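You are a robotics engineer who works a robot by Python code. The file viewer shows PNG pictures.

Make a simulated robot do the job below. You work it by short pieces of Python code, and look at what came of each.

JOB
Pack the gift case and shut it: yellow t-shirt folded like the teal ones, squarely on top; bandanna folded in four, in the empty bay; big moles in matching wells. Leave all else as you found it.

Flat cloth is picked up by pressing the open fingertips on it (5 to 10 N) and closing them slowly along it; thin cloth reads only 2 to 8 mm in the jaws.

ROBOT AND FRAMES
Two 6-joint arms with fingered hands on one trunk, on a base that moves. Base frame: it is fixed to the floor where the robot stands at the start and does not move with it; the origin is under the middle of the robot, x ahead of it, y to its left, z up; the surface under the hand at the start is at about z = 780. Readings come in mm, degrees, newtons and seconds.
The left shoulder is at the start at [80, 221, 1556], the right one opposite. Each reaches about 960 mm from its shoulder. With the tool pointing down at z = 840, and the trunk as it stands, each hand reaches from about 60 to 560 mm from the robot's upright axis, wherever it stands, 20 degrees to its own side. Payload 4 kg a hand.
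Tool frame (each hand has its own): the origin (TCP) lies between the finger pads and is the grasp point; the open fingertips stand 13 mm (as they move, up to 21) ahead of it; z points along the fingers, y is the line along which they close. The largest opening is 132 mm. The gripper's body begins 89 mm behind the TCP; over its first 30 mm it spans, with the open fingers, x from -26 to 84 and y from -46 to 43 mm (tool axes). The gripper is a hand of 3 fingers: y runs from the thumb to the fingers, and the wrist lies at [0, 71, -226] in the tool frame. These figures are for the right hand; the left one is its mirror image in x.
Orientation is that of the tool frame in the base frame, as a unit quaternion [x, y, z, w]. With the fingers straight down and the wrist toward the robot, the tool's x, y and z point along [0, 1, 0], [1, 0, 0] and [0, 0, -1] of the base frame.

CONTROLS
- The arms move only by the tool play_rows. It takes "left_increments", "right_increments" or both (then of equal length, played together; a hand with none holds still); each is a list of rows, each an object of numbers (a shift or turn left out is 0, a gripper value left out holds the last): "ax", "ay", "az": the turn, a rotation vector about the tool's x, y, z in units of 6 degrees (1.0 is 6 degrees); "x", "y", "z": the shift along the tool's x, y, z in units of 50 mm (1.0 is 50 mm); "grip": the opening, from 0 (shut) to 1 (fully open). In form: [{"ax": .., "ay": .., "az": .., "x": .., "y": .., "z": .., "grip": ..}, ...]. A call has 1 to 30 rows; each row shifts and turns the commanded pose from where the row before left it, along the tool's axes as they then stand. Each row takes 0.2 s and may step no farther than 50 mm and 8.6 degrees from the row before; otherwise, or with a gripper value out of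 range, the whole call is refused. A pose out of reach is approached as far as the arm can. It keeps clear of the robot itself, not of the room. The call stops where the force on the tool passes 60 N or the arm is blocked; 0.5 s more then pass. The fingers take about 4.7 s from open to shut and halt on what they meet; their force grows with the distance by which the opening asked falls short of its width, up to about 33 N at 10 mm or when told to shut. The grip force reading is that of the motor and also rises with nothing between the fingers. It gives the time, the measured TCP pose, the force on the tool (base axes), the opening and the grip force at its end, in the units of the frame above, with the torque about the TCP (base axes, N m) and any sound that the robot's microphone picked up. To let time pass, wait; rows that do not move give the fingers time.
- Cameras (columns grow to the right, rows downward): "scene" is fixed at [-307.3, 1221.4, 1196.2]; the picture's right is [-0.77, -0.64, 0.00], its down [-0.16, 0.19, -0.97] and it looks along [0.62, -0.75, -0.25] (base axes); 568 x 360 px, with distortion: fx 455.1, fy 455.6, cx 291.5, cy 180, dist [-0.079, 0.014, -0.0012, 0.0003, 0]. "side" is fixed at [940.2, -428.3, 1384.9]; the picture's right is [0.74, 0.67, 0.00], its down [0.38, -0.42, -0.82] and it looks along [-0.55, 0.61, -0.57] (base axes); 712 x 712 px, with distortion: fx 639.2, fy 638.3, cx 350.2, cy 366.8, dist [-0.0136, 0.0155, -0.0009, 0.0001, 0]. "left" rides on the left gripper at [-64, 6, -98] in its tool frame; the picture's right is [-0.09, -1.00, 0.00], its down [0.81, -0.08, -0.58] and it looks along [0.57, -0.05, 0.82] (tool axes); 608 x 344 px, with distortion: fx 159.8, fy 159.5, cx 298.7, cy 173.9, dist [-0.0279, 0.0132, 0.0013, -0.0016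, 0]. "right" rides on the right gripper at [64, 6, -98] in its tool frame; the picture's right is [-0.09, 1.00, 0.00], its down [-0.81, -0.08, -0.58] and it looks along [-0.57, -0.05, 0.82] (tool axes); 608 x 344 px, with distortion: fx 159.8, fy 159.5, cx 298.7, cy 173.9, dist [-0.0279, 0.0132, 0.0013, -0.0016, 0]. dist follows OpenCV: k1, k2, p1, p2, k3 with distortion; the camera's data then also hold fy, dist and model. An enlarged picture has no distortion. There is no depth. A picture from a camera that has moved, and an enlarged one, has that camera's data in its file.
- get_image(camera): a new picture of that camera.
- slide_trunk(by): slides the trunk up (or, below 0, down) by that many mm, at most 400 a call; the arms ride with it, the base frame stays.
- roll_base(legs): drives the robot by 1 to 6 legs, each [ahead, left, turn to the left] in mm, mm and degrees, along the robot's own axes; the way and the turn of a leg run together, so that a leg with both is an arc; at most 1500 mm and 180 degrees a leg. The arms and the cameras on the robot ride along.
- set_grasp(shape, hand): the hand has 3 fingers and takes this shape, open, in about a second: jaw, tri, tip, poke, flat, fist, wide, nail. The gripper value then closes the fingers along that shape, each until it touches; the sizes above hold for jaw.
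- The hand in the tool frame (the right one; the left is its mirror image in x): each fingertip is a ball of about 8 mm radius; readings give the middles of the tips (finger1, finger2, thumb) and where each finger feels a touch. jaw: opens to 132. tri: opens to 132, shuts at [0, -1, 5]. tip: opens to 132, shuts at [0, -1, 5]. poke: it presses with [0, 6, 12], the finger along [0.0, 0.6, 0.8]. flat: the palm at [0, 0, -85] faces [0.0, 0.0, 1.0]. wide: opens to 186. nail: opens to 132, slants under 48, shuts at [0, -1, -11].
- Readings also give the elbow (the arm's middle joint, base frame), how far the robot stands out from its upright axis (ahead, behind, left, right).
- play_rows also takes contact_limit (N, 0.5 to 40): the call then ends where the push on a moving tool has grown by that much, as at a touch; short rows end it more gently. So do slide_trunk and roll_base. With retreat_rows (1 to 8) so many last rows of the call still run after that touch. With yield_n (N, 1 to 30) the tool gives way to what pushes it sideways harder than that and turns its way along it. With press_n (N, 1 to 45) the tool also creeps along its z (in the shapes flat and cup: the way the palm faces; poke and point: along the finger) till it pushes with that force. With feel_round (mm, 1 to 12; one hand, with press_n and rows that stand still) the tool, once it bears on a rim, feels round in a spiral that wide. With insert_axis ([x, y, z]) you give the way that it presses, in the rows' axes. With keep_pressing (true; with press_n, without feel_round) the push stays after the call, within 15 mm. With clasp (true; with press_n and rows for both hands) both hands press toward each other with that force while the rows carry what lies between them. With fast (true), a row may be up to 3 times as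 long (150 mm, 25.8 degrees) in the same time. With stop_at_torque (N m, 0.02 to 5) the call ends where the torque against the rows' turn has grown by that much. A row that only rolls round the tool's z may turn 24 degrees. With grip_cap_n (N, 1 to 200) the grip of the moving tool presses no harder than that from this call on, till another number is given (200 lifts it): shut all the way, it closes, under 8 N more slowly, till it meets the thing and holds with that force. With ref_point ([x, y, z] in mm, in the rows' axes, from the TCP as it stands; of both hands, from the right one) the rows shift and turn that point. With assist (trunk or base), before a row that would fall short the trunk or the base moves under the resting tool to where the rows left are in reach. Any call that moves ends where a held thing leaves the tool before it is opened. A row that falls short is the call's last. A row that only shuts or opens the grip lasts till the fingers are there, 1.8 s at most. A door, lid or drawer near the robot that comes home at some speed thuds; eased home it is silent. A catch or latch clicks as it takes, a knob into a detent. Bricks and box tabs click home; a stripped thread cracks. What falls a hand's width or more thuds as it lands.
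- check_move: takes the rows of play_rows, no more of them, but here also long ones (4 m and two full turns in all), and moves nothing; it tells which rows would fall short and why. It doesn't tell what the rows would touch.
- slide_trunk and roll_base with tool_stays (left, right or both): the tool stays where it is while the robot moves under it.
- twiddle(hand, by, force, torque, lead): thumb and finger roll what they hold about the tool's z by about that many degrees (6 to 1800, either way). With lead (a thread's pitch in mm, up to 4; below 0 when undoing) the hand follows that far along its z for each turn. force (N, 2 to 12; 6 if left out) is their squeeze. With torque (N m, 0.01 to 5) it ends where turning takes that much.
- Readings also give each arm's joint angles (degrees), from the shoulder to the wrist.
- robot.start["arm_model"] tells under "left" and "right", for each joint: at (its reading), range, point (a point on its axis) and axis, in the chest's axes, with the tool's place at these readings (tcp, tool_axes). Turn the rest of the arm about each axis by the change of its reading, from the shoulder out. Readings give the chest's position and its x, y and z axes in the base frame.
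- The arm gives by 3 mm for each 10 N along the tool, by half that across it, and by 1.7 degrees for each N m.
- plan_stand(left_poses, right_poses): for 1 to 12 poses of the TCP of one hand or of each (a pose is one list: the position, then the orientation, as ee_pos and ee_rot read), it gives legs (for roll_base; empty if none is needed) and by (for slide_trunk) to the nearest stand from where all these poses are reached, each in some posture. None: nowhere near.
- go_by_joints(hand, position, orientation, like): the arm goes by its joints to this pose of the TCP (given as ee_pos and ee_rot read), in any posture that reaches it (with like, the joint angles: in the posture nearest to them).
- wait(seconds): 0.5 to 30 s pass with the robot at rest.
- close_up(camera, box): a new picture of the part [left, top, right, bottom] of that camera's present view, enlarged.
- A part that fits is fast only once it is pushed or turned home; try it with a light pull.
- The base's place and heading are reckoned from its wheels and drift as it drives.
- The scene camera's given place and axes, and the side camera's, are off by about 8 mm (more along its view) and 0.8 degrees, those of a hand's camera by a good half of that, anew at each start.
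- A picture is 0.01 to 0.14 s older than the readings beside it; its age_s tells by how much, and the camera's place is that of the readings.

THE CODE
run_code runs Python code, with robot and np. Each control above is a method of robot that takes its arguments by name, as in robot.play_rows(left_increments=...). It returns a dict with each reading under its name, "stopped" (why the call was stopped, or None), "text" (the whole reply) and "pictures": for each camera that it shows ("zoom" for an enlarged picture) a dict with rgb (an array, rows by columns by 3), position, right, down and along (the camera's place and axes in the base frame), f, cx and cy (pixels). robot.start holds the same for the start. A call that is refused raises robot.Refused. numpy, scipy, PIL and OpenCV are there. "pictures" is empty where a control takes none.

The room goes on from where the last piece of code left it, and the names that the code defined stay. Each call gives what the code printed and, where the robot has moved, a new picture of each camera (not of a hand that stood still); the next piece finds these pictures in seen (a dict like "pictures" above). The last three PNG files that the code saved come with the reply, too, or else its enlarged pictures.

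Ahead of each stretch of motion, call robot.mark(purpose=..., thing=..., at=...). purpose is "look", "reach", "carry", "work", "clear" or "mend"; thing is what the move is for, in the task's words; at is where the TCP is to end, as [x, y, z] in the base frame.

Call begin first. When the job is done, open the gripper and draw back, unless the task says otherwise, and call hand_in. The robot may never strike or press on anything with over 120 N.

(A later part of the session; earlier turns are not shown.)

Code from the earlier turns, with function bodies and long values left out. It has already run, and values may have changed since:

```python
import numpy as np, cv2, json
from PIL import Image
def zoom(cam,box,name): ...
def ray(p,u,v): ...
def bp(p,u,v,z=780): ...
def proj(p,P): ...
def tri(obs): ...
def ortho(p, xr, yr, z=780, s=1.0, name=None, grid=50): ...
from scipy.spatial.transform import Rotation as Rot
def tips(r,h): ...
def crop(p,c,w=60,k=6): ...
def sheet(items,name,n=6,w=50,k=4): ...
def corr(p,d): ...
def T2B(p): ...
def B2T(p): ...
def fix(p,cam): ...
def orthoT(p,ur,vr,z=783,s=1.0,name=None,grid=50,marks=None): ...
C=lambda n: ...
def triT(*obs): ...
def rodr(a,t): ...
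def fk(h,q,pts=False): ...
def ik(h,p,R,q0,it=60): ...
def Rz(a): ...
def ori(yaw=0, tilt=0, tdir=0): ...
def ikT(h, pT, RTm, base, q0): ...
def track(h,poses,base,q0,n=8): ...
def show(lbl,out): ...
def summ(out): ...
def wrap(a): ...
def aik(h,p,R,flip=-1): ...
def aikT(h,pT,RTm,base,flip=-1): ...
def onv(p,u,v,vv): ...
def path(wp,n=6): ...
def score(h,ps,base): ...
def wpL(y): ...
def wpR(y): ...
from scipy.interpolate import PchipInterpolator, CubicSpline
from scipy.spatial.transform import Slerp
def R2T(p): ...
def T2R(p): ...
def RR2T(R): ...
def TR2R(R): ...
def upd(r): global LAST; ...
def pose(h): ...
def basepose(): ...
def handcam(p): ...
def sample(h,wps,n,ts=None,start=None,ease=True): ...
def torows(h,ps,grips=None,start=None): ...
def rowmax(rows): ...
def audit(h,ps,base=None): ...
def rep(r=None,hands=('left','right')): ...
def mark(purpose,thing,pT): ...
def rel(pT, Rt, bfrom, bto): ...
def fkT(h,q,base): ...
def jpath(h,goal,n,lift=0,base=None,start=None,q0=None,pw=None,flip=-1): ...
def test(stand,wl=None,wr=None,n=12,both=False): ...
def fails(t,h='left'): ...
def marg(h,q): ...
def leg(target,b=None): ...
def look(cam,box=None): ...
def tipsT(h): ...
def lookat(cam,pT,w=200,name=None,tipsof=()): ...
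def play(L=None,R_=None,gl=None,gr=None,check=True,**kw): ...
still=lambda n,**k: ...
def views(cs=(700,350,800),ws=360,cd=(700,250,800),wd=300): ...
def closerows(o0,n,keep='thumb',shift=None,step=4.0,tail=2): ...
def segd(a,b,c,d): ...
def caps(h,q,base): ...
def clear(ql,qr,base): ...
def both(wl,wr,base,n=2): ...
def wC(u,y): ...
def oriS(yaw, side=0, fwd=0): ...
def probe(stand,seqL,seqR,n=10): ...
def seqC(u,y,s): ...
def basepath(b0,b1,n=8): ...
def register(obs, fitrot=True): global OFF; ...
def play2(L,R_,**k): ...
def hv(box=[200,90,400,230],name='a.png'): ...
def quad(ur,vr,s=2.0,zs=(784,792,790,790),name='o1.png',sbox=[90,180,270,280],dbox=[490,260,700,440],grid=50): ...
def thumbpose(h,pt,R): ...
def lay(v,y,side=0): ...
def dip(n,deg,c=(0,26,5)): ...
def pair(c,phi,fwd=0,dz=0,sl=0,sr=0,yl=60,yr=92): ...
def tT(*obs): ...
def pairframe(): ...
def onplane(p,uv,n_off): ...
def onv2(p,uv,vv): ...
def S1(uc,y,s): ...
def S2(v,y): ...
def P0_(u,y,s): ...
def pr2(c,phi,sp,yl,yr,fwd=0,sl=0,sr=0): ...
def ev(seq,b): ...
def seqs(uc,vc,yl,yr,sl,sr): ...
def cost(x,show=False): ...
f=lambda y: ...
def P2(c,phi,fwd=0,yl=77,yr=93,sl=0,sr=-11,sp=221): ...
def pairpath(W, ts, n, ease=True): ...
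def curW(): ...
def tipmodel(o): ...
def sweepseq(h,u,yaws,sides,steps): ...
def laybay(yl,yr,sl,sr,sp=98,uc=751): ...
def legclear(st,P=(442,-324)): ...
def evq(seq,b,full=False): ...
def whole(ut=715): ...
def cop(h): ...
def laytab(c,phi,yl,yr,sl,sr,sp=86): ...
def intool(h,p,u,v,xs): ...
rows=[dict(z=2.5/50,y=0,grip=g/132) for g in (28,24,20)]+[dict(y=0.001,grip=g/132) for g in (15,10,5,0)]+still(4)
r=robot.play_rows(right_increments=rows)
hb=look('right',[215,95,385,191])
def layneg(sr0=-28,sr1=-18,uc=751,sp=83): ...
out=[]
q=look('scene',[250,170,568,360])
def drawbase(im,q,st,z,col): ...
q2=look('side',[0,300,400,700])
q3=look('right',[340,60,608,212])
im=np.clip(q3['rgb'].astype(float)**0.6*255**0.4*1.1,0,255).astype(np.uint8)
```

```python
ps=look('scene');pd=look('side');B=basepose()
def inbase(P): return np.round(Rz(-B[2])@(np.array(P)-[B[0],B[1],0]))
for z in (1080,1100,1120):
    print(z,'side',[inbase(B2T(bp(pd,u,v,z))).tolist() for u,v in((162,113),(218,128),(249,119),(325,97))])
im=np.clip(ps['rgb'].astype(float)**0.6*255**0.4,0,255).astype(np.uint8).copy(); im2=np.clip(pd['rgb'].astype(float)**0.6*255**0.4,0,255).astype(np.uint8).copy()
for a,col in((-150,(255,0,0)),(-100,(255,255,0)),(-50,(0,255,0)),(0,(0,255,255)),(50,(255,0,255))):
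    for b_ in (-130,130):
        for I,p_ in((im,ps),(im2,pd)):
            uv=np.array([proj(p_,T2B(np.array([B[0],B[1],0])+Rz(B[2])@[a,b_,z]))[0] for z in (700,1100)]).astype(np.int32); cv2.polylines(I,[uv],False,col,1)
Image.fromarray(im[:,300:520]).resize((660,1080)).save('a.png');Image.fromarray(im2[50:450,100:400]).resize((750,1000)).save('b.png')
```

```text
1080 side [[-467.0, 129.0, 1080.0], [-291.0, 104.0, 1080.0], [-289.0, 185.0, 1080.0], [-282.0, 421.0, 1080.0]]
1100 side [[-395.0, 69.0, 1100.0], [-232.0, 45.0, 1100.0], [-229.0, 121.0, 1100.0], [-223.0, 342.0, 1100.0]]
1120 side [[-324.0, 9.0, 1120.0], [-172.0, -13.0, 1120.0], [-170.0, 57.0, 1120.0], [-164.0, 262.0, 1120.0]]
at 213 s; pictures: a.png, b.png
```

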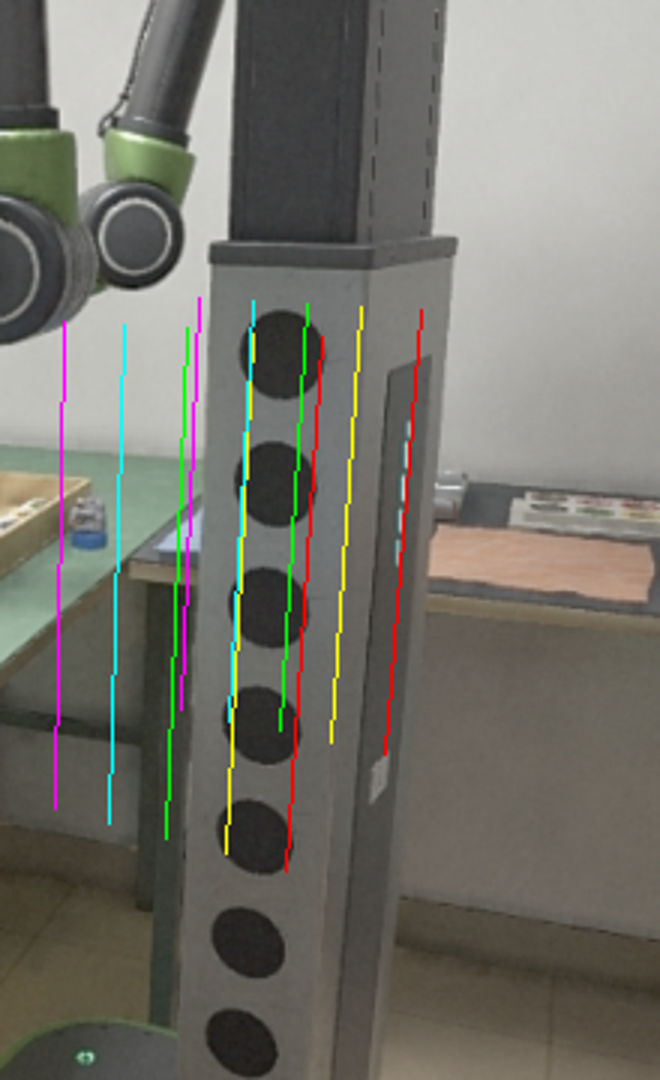

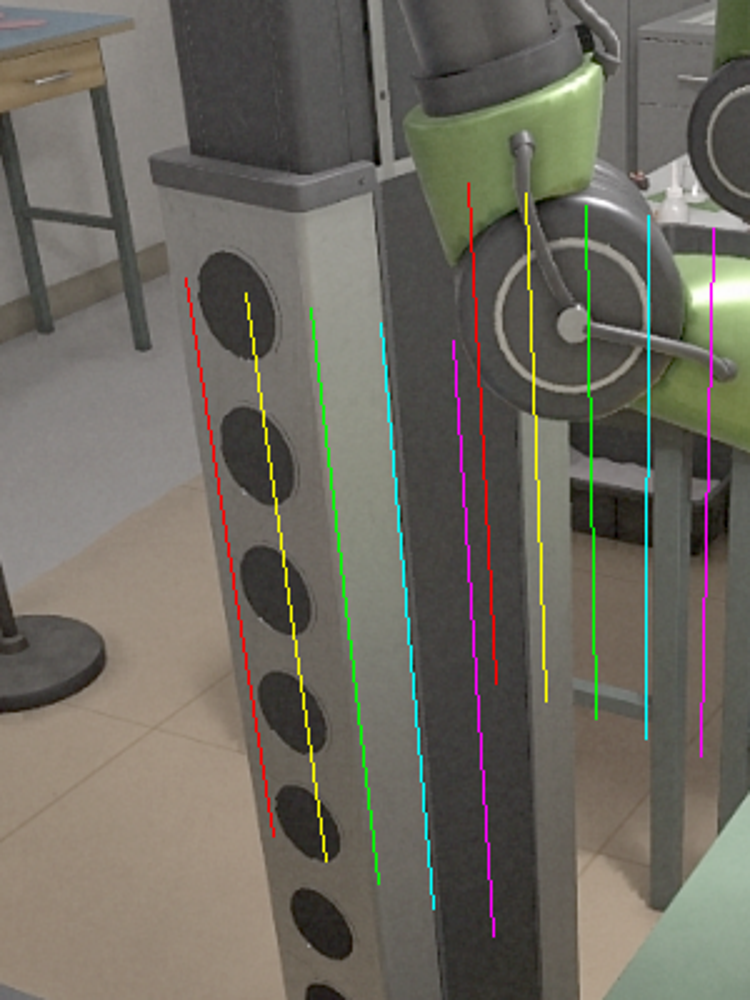

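```python
B=basepose(); st2=(285,0,-40,B[3])
pl,Rl=pose('left');pr_,Rr=pose('right')
def pr3(c,phi,sp=82,yl=76,yr=96,fwd=0,sl=2,sr=-15,dz=5):
    a_,b_=pr2(c,phi,sp,yl,yr,fwd,sl,sr); return a_,(b_[0]-[0,0,dz],b_[1])
C=pr3((735,-65,1012),27,sr=-20)
cL=rel(*C[0],B,st2); cR=rel(*C[1],B,st2); print(np.round(cL[0]),np.round(cR[0]),evq([C],st2))
# right hand relative to the left one, blended on an arc
def yawof(R): return np.degrees(np.arctan2(R[1,1],R[0,1]))%360
n=16;L=[];Rr_=[]
y0=yawof(Rl);y1=yawof(cL[1]); d0=Rz(-y0)@(pr_-pl); d1=Rz(-y1)@(cR[0]-cL[0]); piv=Rz(-y0)@np.array([0,-10,18.])
e0=d0-piv;e1=d1-piv; ax=np.cross(e0,e1); an=np.arcsin(np.linalg.norm(ax)/np.linalg.norm(e0)/np.linalg.norm(e1)); print(np.linalg.norm(e0),np.linalg.norm(e1),np.degrees(an))
slL=Slerp([0,1],Rot.from_matrix([Rl,cL[1]])); slR=Slerp([0,1],Rot.from_matrix([Rz(-y0)@Rr,Rz(-y1)@cR[1]]))
for i in range(1,n+1):
    s_=i/n; s_=0.65*s_+0.35*(0.5-0.5*np.cos(np.pi*s_)); y_=y0+(y1-y0)*s_; p_=pl+(cL[0]-pl)*s_
    e_=rodr(ax,an*s_)@e0*(1+s_*(np.linalg.norm(e1)/np.linalg.norm(e0)-1))
    L.append((p_,slL(s_).as_matrix())); Rr_.append((p_+Rz(y_)@(piv+e_),Rz(y_)@slR(s_).as_matrix()))
print(evq(list(zip(L,Rr_)),B,True)); print(np.round(Rr_[-1][0]-cR[0],1))
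for b_ in basepath(B,st2):
    pL,RL=rel(*cL,b_,B); print(np.round(b_[:3]),np.round(pL),'cam',np.round(pL+RL@[-84,6,-100]),'knuckle',np.round(pL+RL@[0,-67,-41]))
```

```text
[ 761.  371. 1012.] [ 717.  302. 1007.] (11, 30, 37)
80.69564883400844 75.58442917086268 54.47367426029839
[(9, 26, 41), (11, 29, 41), (12, 28, 41), (11, 27, 41), (11, 27, 41), (11, 26, 41), (11, 26, 41), (11, 26, 40), (11, 26, 40), (11, 26, 40), (11, 26, 39), (11, 27, 38), (11, 28, 38), (11, 29, 37), (11, 29, 37), (11, 30, 37)]
[0. 0. 0.]
[320. 161.  -9.] [ 761.  371. 1012.] cam [ 819.  436. 1109.] knuckle [ 808.  324. 1053.]
[320. 140. -13.] [ 774.  320. 1012.] cam [ 837.  381. 1109.] knuckle [ 819.  270. 1053.]
[319. 119. -17.] [ 785.  268. 1012.] cam [ 852.  325. 1109.] knuckle [ 825.  215. 1053.]
[317.  98. -21.] [ 791.  216. 1012.] cam [ 862.  268. 1109.] knuckle [ 828.  160. 1053.]
[313.  78. -25.] [ 794.  163. 1012.] cam [ 868.  210. 1109.] knuckle [ 828.  105. 1053.]
[308.  58. -28.] [ 794.  110. 1012.] cam [ 871.  152. 1109.] knuckle [ 823.   50. 1053.]
[302.  38. -32.] [ 790.   58. 1012.] cam [ 870.   94. 1109.] knuckle [ 815.   -5. 1053.]
[294.  19. -36.] [ 783.    5. 1012.] cam [ 864.   36. 1109.] knuckle [ 803.  -58. 1053.]
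[285.   0. -40.] [ 772.  -46. 1012.] cam [ 855.  -21. 1109.] knuckle [ 788. -111. 1053.]
at 213 s; pictures: none, as the robot has not moved
```

```python
sh=Rz(B[2]-st2[2])@np.array([-12,0,0.])
L=[(p+sh*(i+1)/n,R) for i,(p,R) in enumerate(L)];Rr_=[(p+sh*(i+1)/n,R) for i,(p,R) in enumerate(Rr_)]
mark('carry','bandanna',(707,-318,808))
r=play(L,Rr_)
print(curW())
qa=lookat('scene',(735,330,940),330,'a.png');qb=lookat('side',(735,330,940),280,'b.png'); ha,hb=hv([200,40,400,230],name='c.png');
```

```text
t 216.2 stopped None {}
left T [ 749.   363.9 1012.4] y [-0.7   0.72 -0.  ] z [-0.02 -0.03 -1.  ] F [-1.4, -6.6, 2.3] open 10.1 gf 33.2 tips [[-12.1, 7.5, 3.1], [12.3, 7.6, 2.3], [0.2, -2.9, -1.6]] {}
right T [ 707.4  296.2 1007.1] y [-0.9   0.43  0.  ] z [ 0.15  0.31 -0.94] F [1.9, 6.4, -2.1] open 9.1 gf 32.8 tips [[12.6, 7.1, 1.3], [-12.0, 7.8, 3.8], [-0.1, -5.6, 0.1]] {}
["left joints allow a turn about the tool's z of: [40.0, -40.0]", "right joints allow a turn about the tool's z of: [50.0, -60.0]"]
(array([ 728.16895604,  330.08872033, 1009.75      ]), np.float64(58.414637254283676), np.float64(79.66542537387207), np.float64(5.2999999999999545))
at 217 s; pictures: scene, right, left, side, a.png, b.png, c.png
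```

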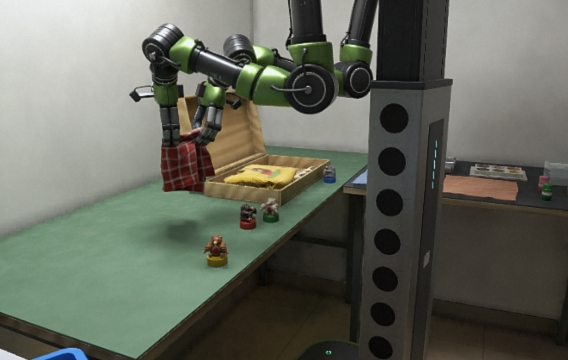

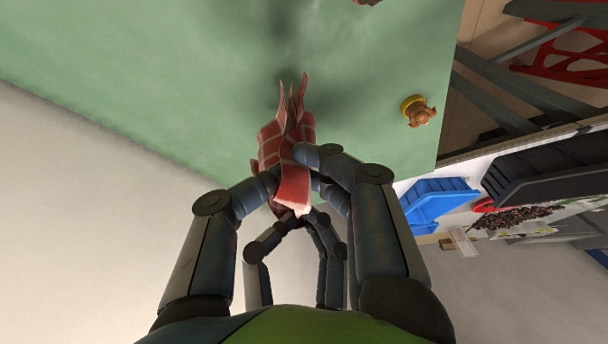

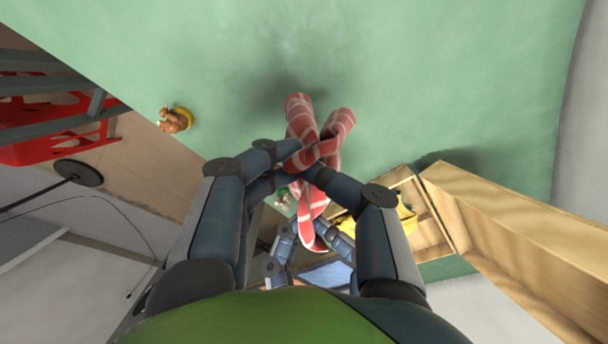

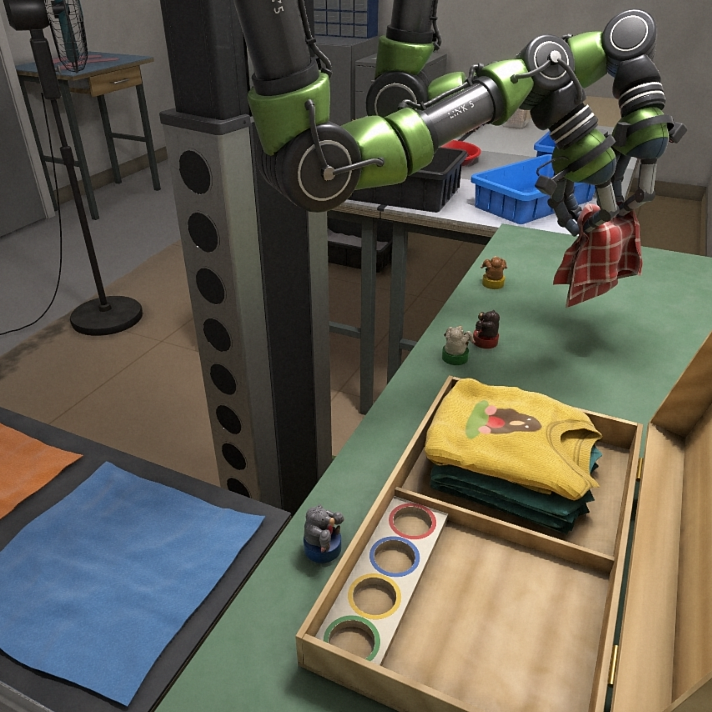

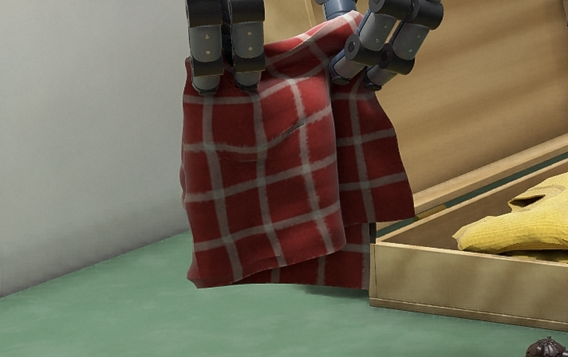

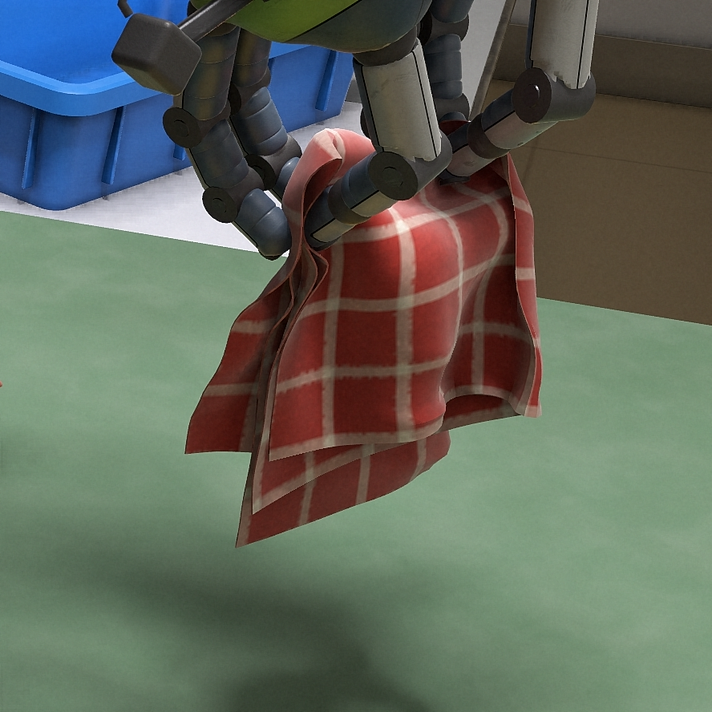

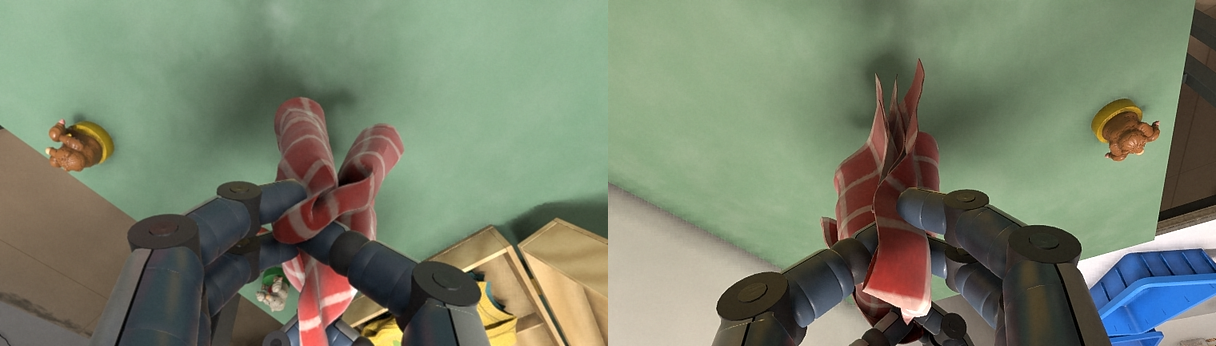

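```python
c_,ph,_,_=curW()
def loc(P): return np.round(Rz(-ph)@(np.array(P[0])-c_)),P[1]
print('L4',loc(tT((qb,186,452),(qa,414,217),(hb,312,60))))
print('L3',loc(tT((qb,236,546),(qa,368,289))))
print('L2',loc(tT((qb,254,512),(hb,288,78))))
print('L1',loc(tT((qb,270,460),(hb,268,73))))
print('fold thumb',loc(tT((qb,535,416),(ha,390,128))))
print('fold finger',loc(tT((qa,196,286),(ha,295,98))))
print('crest end',loc(tT((qb,335,130),(hb,262,295))), loc(tT((qb,335,130),(qa,356,14))))
```

```text
L4 (array([-68.,  10., -98.]), np.float64(3.1))
L3 (array([ -42.,   -1., -143.]), np.float64(0.3))
L2 (array([ -44.,   -5., -125.]), np.float64(4.8))
L1 (array([-60., -17., -93.]), np.float64(9.7))
fold thumb (array([ 49., -58., -86.]), np.float64(1.1))
fold finger (array([  67.,    0., -123.]), np.float64(1.9))
crest end (array([-54., -13.,  33.]), np.float64(13.2)) (array([-41.,  -3.,  29.]), np.float64(6.9))
at 217 s; pictures: none, as the robot has not moved
```

```python
mark('carry','bandanna',(712,-203,803))
r=robot.roll_base(legs=[leg(st2)]); rep(r); print(np.round(basepose(),1)); print(curW())
qa=lookat('scene',(725,-65,1000),250,'a.png',('left','right'));qb=lookat('side',(725,-65,980),260,'b.png',('left','right'))
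```

```text
t 219.2 stopped None {}
left T [ 756.5  -55.5 1012.4] y [-0.22  0.98 -0.  ] z [-0.04 -0.01 -1.  ] F [-3.8, -3.8, 1.5] open 10.1 gf 32.8 tips [[-12.1, 7.5, 3.1], [12.3, 7.6, 2.3], [0.2, -2.9, -1.6]] {}
right T [ 685.5  -91.5 1007.3] y [-0.54  0.84  0.  ] z [ 0.29  0.19 -0.94] F [3.7, 3.2, -1.2] open 8.8 gf 33.2 tips [[12.6, 7.1, 1.3], [-12.0, 7.8, 3.8], [-0.1, -5.6, 0.1]] {}
[ 278.6   -7.3  -40.4 1520.5]
(array([ 720.99538653,  -73.50859433, 1009.85      ]), np.float64(26.93551544047613), np.float64(79.80795699678072), np.float64(5.100000000000023))
at 219 s; pictures: scene, right, left, side, a.png, b.png
```

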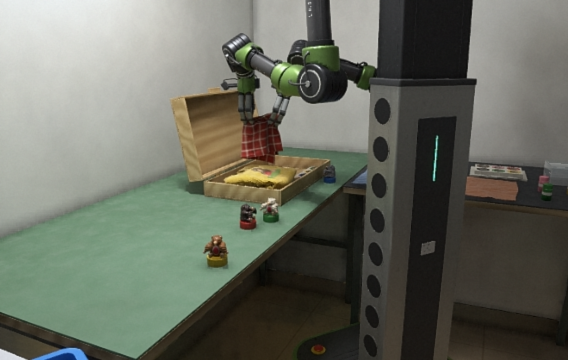

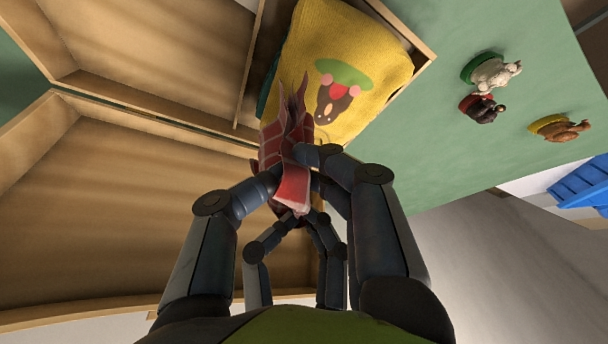

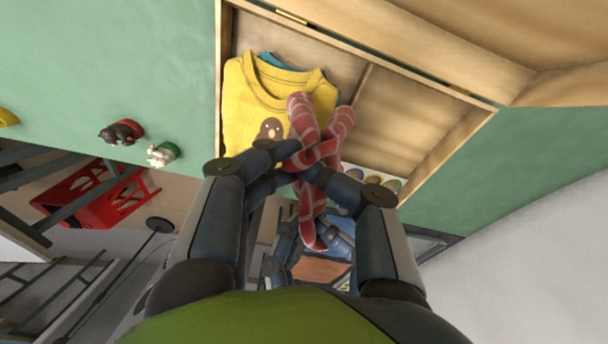

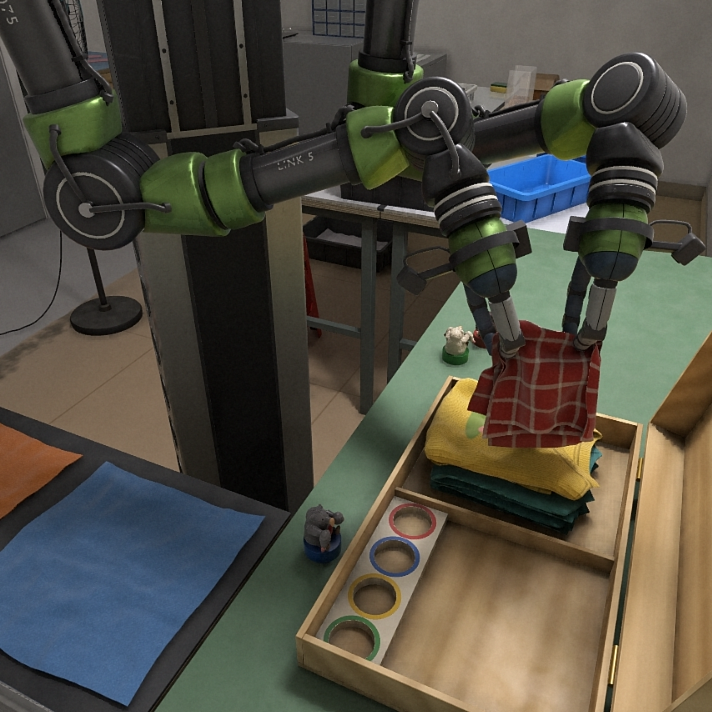

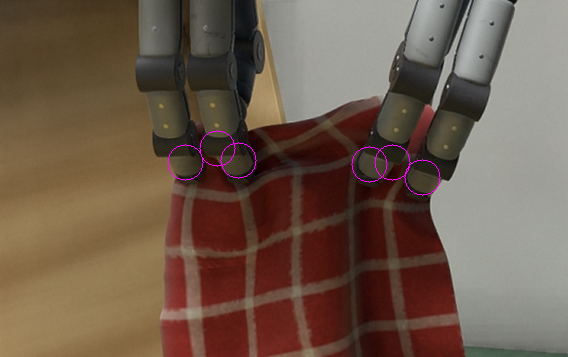

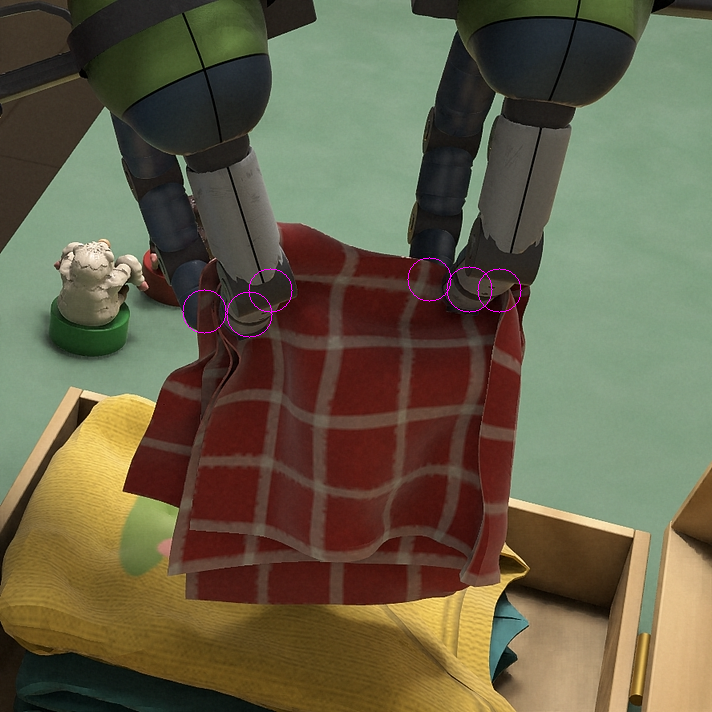

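```python
B=basepose(); c0,ph,sp0,dz0=curW(); pl,Rl=pose('left');pr_,Rr=pose('right')
yl0=yawof(Rl)-ph; yr0=yawof(Rr)-ph; print(yl0,yr0)
cz=pl[2]
#      u    v    z(left) phi  sp  yl yr fwd sl sr dz
W=np.array([[c0[0],c0[1],cz,ph,sp0,yl0,yr0,0,2,-20,dz0],
 [737,-195,1004,13,78.5,76,96,0,2,-18,5],
 [750,-322,980,2,78,76,96,0,2,-15,5],
 [751,-352,950,0,78,76,96,0,2,-14,5],
 [751,-325,915,0,78,77,95,2,2,-14,4],
 [751,-265,860,0,78,78,94,6,2,-13,3],
 [751,-205,812,0,78,78,94,10,2,-13,3]])
f_=PchipInterpolator([0,0.22,0.43,0.54,0.66,0.83,1],W); n=30; ss=np.linspace(0,1,n+1)[1:]; ss=0.75*ss+0.25*(0.5-0.5*np.cos(np.pi*ss))
seq=[pr3(w[:3],*w[3:]) for w in f_(np.clip(ss,0,1))]
L=[s_[0] for s_ in seq];Rr_=[s_[1] for s_ in seq]
e_=evq(seq,B,True); print(e_[::2]); print(np.round([p+R@[-75,6,-112] for p,R in L][::3]).tolist())
assert min(min(x) for x in e_)>8
mark('carry','bandanna',Rr_[-1][0])
r=play(L,Rr_)
qb=lookat('side',(751,-265,800),330,'b.png',('left','right')); ha,hb=hv([100,40,500,300],name='c.png');
```

```text
75.85911082964282 95.94126513321015
[(11, 29, 34), (15, 29, 33), (19, 29, 32), (23, 30, 31), (28, 31, 28), (33, 32, 26), (36, 34, 24), (40, 35, 22), (43, 35, 21), (41, 35, 21), (38, 36, 19), (34, 37, 13), (32, 36, 9), (30, 29, 6), (29, 21, 4)]
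[[835.0, -49.0, 1122.0], [845.0, -106.0, 1119.0], [853.0, -173.0, 1114.0], [862.0, -254.0, 1106.0], [867.0, -329.0, 1090.0], [868.0, -365.0, 1060.0], [868.0, -336.0, 1027.0], [868.0, -294.0, 993.0], [868.0, -253.0, 961.0], [868.0, -217.0, 936.0]]
Traceback (most recent call last):
  File "code127", line 16, in <module>
    assert min(min(x) for x in e_)>8
           ^^^^^^^^^^^^^^^^^^^^^^^^^
AssertionError
at 219 s; pictures: none, as the robot has not moved
```

```python
W[2:,9]=-16.5
f_=PchipInterpolator([0,0.22,0.43,0.54,0.66,0.83,1],W)
seq=[pr3(w[:3],*w[3:]) for w in f_(np.clip(ss,0,1))]
L=[s_[0] for s_ in seq];Rr_=[s_[1] for s_ in seq]
e_=evq(seq,B,True); print(e_[-3:])
assert min(min(x) for x in e_)>8
mark('carry','bandanna',Rr_[-1][0])
r=play(L,Rr_)
qb=lookat('side',(751,-265,800),330,'b.png',('left','right')); ha,hb=hv([100,40,500,300],name='c.png');
```

```text
[(30, 28, 15), (29, 25, 14), (28, 21, 13)]
t 226.2 stopped None {}
left T [ 790.1 -204.2  812.1] y [ 0.21  0.96 -0.17] z [-0.04 -0.16 -0.99] F [-1.9, -1.0, 0.8] open 10.1 gf 32.9 tips [[-12.1, 7.5, 3.1], [12.3, 7.6, 2.3], [-0.1, -1.6, -1.8]] {}
right T [ 713.  -204.6  809. ] y [-0.07  0.98 -0.18] z [ 0.28 -0.15 -0.95] F [2.2, 0.5, -1.0] open 8.8 gf 32.6 tips [[12.6, 7.1, 1.3], [-11.7, 6.1, 2.2], [0.0, -5.0, -1.6]] {}
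["left joints allow a turn about the tool's z of: [180.0, -40.0]", "right joints allow a turn about the tool's z of: [250.0, -80.0]"]
at 227 s; pictures: scene, right, left, side, b.png, c.png
```

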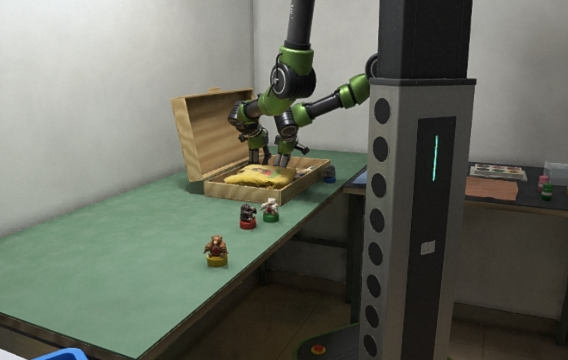

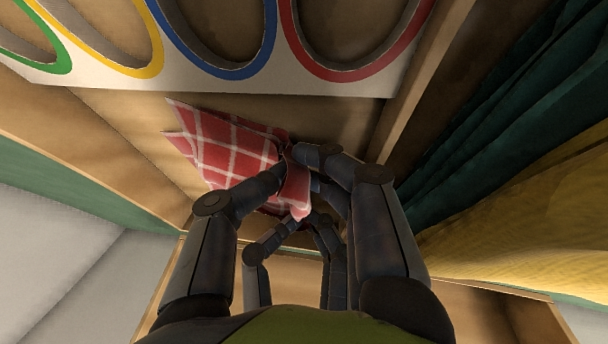

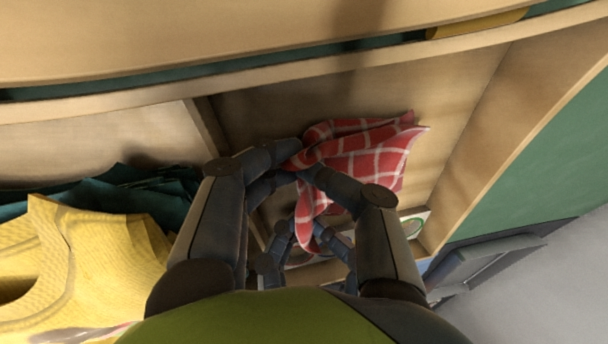

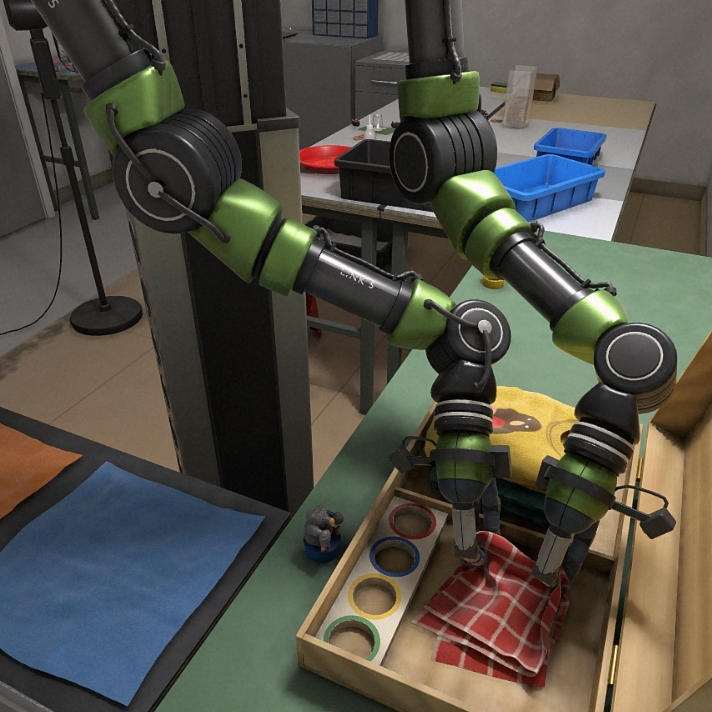

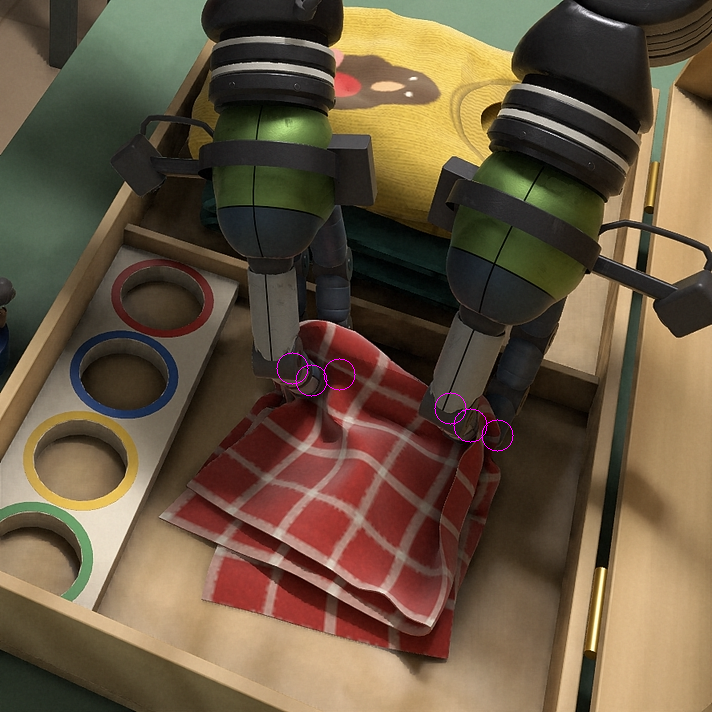

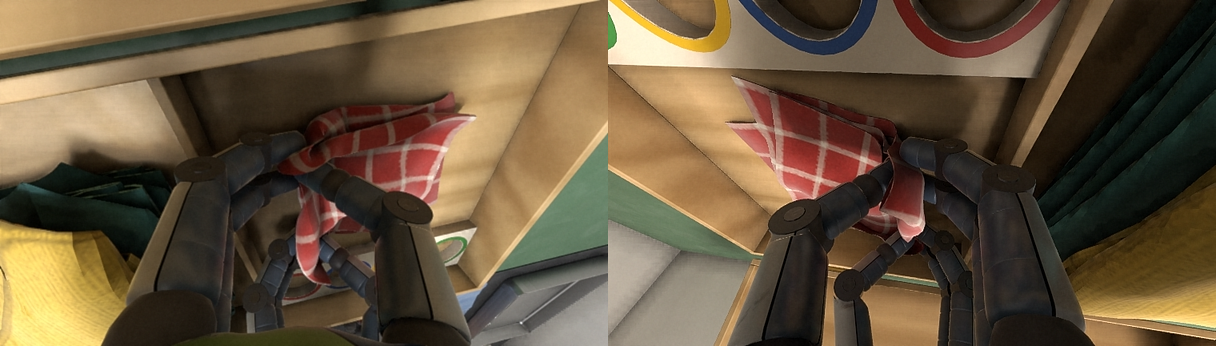

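```python
def bayview(name='a.png',z=792,s=3.2):
    q=look('side',[390,490,630,712]); return q,orthoT(q,(640,860),(-385,-135),z=z,s=s,name=name,grid=25)
q,_=bayview()
for nme,px,z in (('L1',(187,482),795),('L2',(160,515),790),('L3',(203,599),788),('fold1 bottom',(446,659),789),('fold1 top',(432,630),802)):
    print(nme,np.round(B2T(bp(qb,*px,z))))
print(tT((qb,432,630),(ha,474,117)),tT((qb,446,659),(ha,451,95)))
im=look('right',[200,90,320,158]);Image.fromarray(im['rgb']).resize((1216,688),Image.LANCZOS).save('b.png')
im=look('left',[290,90,450,180]);Image.fromarray(im['rgb']).resize((1216,688),Image.LANCZOS).save('c.png')
```

```text
L1 [ 673. -280.  795.]
L2 [ 667. -298.  790.]
L3 [ 699. -329.  788.]
fold1 bottom [ 803. -311.  789.]
fold1 top [ 795. -309.  802.]
([796.8, -311.9, 805.4], np.float64(4.1)) ([805.2, -309.8, 786.0], np.float64(3.5))
at 230 s; pictures: a.png, b.png, c.png
```

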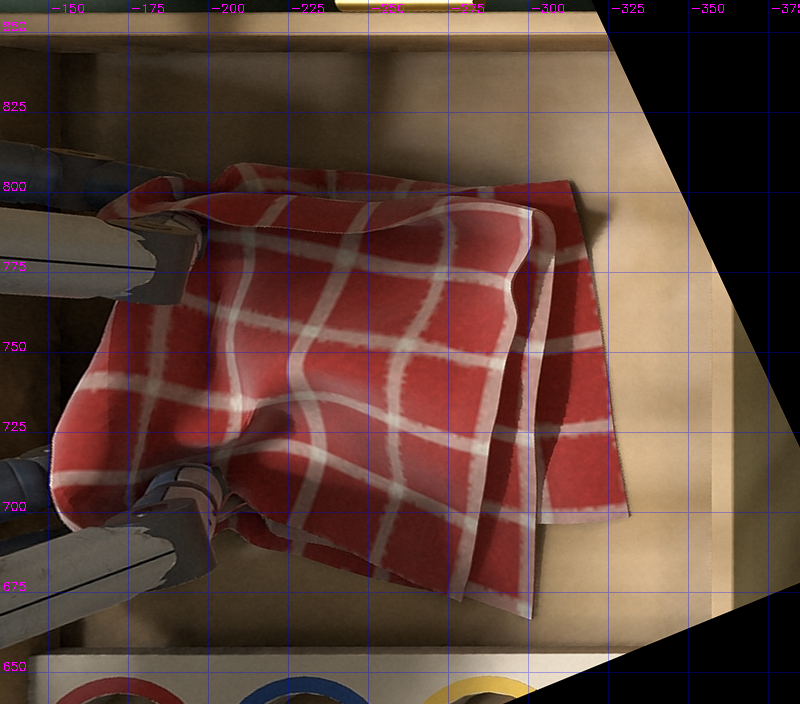

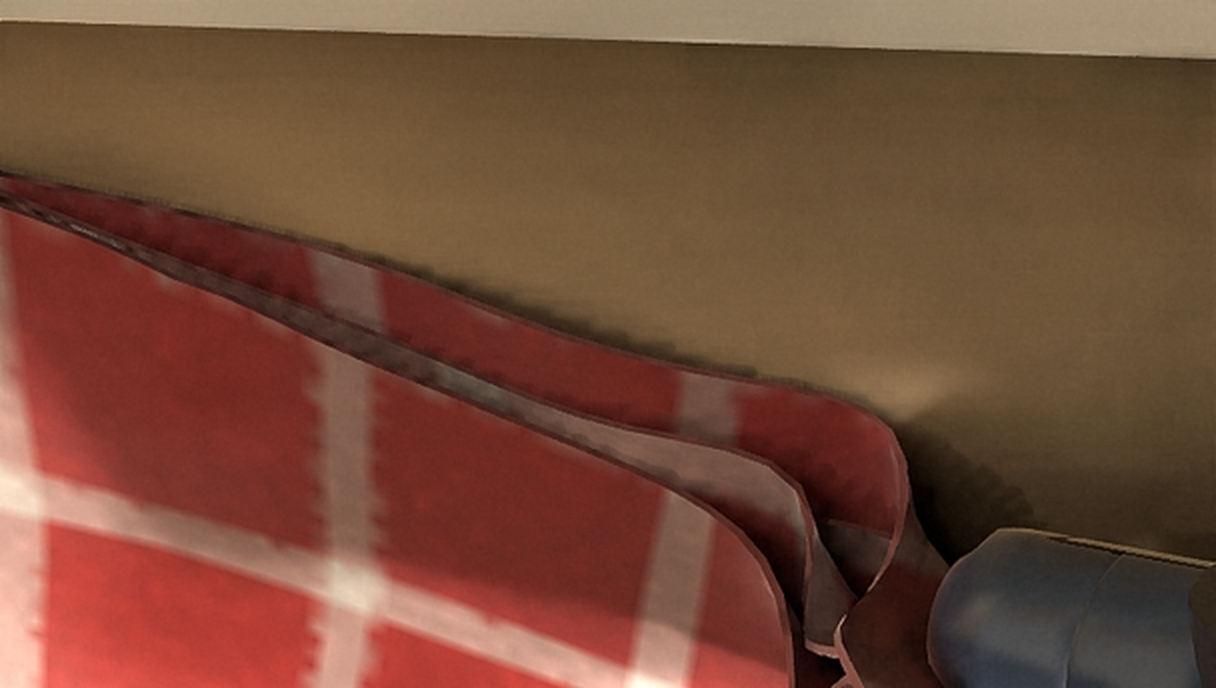

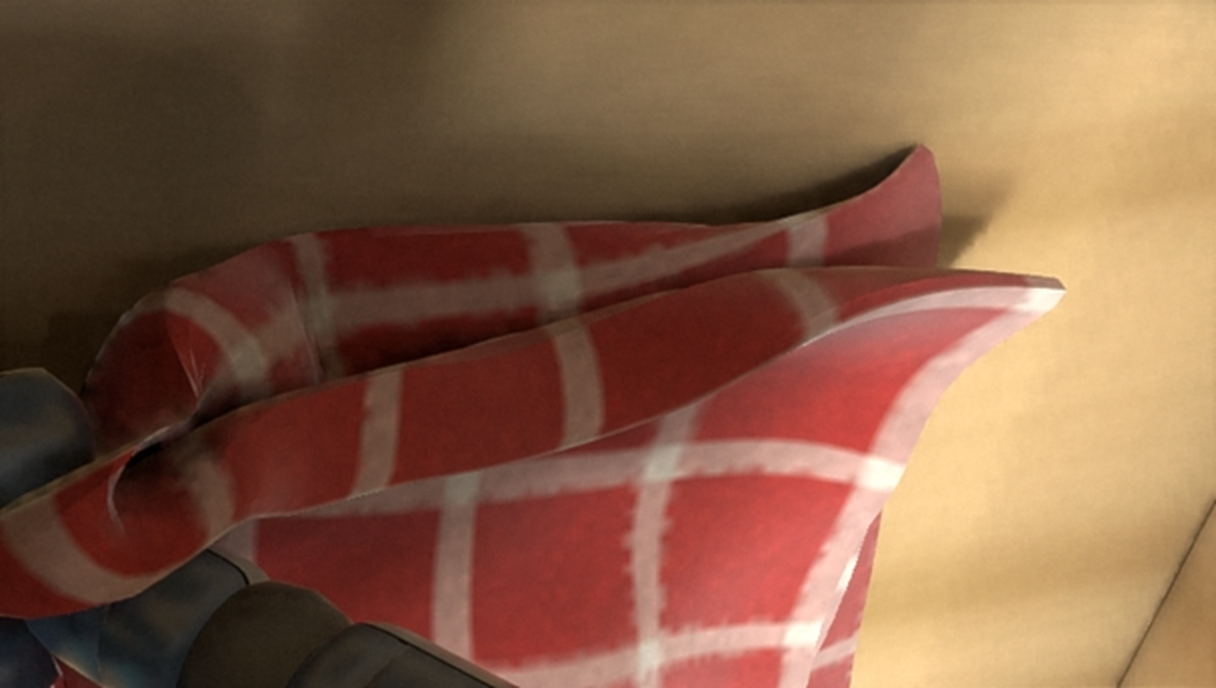

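```python
def tipz(o): return np.interp(o,[0,10,24,45,70,100,132],[0,2,5,5.5,6,6,5])
def handpts(h,p,R,o):
    sx=1 if h=='right' else -1; yt=o/2+9 if o>12 else 4+o*0.9; yk=np.interp(o,[0,45,132],[56,61,73]); zk=np.interp(o,[0,45,132],[-41,-45,-52]); pts=[]
    for x,sg in((12,1),(-12,1),(0,-1)):
        T=np.array([x,sg*yt,tipz(o)]);K=np.array([x,sg*yk,zk]);Bs=np.array([x,sg*28,-92])
        pts+=[(T+(K-T)*s_,9.5+2*s_) for s_ in np.linspace(0,1,5)]+[(K+(Bs-K)*s_,12) for s_ in(.33,.66,1)]
    pts+=[(np.array([0,3,-125]),44),(np.array([sx*75,6,-112]),22),(np.array([sx*-35,6,-135]),18)]
    return [(p+R@a_,r_) for a_,r_ in pts]
BOX={'divider':((589,843),(-154,-145),(780,809)),'shirt':((592,815),(-114,68),(780,850)),'rwall':((581,851),(-385,-375),(780,831)),'lwall':((581,851),(72,81),(780,831)),
 'back':((842,910),(-385,81),(780,835)),'front':((581,590),(-385,81),(780,831)),'board':((589,657),(-378,-150),(780,799))}
def hclear(h,p,R,o,boxes=None):
    best=(1e9,'')
    for c_,r_ in handpts(h,p,R,o):
        for k,b_ in (boxes or BOX).items():
            b_=np.array(b_); d_=np.linalg.norm(np.maximum(np.maximum(b_[:,0]-c_,c_-b_[:,1]),0))-r_
            if d_<best[0]: best=(round(float(d_),1),k)
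    return best
def tipmodel(o): 
    yt=o/2+10 if o>12 else 2+o*0.9; return np.array([0,-yt,tipz(o)-1]),np.array([0,yt-1,tipz(o)])
def sweepseq(h,u,yaws,sides,steps):
    out=[];gs=[];n=len(steps)
    for i,(v,z,fw,o) in enumerate(steps):
        s_=(i+1)/n; yaw=np.interp(s_,np.linspace(0,1,len(yaws)),yaws); sd=np.interp(s_,np.linspace(0,1,len(sides)),sides)
        R=rodr([1,0,0],np.radians(-fw))@oriS(yaw,sd); p=np.array([u,v,z])-R@tipmodel(o)[0]; out.append((p,R)); gs.append(o)
    return out,gs
print(np.round(tipsT('left'),1),np.round(tipsT('right'),1))
steps=[(-212,811,7,13),(-213,810,2,17),(-213,809,-4,21),(-211,808,-10,24),(-207,807,-15,24),(-201,807,-19,24),(-195,807,-22,24),(-189,807,-24,24),(-183,807,-25,24),(-177,809,-25,24),(-174,816,-25,24),(-176,830,-23,24),(-182,850,-19,24),(-192,872,-13,24)]
L,gl=sweepseq('left',790,[78,80],[2,2],steps); Rr_,gr=sweepseq('right',713,[94,94],[-16,-15,-17],steps)
print(evq(list(zip(L,Rr_)),basepose(),True))
print([hclear('left',*a_,o) for a_,o in zip(L,gl)]);print([hclear('right',*a_,o) for a_,o in zip(Rr_,gr)])
```

```text
[[ 803.4 -200.1  807.7]
 [ 779.6 -194.7  808.6]
 [ 789.9 -205.5  814.1]] [[ 700.8 -199.2  803.2]
 [ 724.4 -197.5  808.9]
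 [ 712.9 -209.2  811.4]]
[(29, 23, 11), (30, 27, 13), (32, 31, 16), (34, 34, 19), (35, 35, 22), (37, 36, 23), (37, 36, 24), (37, 36, 25), (37, 36, 25), (37, 37, 24), (36, 37, 23), (34, 36, 20), (32, 35, 16), (30, 34, 12)]
[(4.9, 'divider'), (5.1, 'divider'), (7.2, 'divider'), (4.9, 'divider'), (3.8, 'divider'), (3.3, 'divider'), (2.6, 'divider'), (3.5, 'divider'), (4.1, 'divider'), (6.9, 'shirt'), (6.2, 'shirt'), (10.6, 'shirt'), (19.8, 'shirt'), (37.2, 'shirt')]
[(3.2, 'divider'), (5.2, 'divider'), (5.3, 'divider'), (5.5, 'divider'), (2.8, 'divider'), (0.3, 'divider'), (0.5, 'divider'), (1.9, 'divider'), (2.7, 'divider'), (5.8, 'shirt'), (5.2, 'shirt'), (8.8, 'shirt'), (18.9, 'shirt'), (35.5, 'shirt')]
at 230 s; pictures: none, as the robot has not moved
```

```python
steps=[(-213,812,6,13),(-215,811,0,17),(-216,810,-7,21),(-215,809,-14,24),(-211,809,-20,24),(-205,809,-24,24),(-199,809,-26,24),(-193,809,-27,24),(-187,809,-27,24),(-181,810,-27,24),(-178,818,-26,24),(-180,832,-24,24),(-186,852,-19,24),(-196,874,-13,24)]
L,gl=sweepseq('left',790,[78,80],[2,2],steps); Rr_,gr=sweepseq('right',713,[94,94],[-16,-14,-17],steps)
cl=[hclear('left',*a_,o)[0] for a_,o in zip(L,gl)]+[hclear('right',*a_,o)[0] for a_,o in zip(Rr_,gr)]; print(cl, evq(list(zip(L,Rr_)),basepose()))
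print('lowest',min(c_[2]-r_ for a_,o in zip(Rr_,gr) for c_,r_ in handpts('right',*a_,o)))
assert min(cl)>3.5
mark('clear','bandanna (let go, smooth the fold)',Rr_[-1][0])
r=play(L,Rr_,gl=gl,gr=gr)
q,_=bayview(); qb=lookat('side',(751,-255,800),300,'b.png'); ha,hb=hv([150,40,450,210],name='c.png');
```

```text
[6.8, 8.7, 11.9, 10.9, 11.5, 10.8, 8.8, 7.6, 7.4, 8.4, 10.9, 15.7, 24.3, 41.5, 5.5, 8.3, 10.4, 10.7, 9.8, 7.9, 6.4, 6.1, 6.0, 7.3, 10.9, 14.1, 23.4, 39.9] (29, 24, 11)
lowest 795.0558582913538
t 233.7 stopped None {}
left T [ 794.  -175.5  882.7] y [0.17 0.96 0.22] z [-0.03  0.23 -0.97] F [-0.2, -0.4, 0.9] open 24.8 gf 0.0 tips [[-11.7, 20.3, 5.3], [11.8, 20.2, 4.9], [-0.6, -21.6, 4.5]] {}
right T [ 709.2 -176.1  883. ] y [-0.07  0.97  0.23] z [ 0.3   0.24 -0.92] F [-1.0, -1.0, 0.3] open 24.1 gf 0.1 tips [[11.9, 19.9, 5.5], [-11.8, 20.2, 4.9], [0.3, -20.2, 4.0]] {}
["left joints allow a turn about the tool's z of: [60.0, -40.0]", "right joints allow a turn about the tool's z of: [270.0, -80.0]"]
at 234 s; pictures: scene, right, left, side, a.png, b.png, c.png
```

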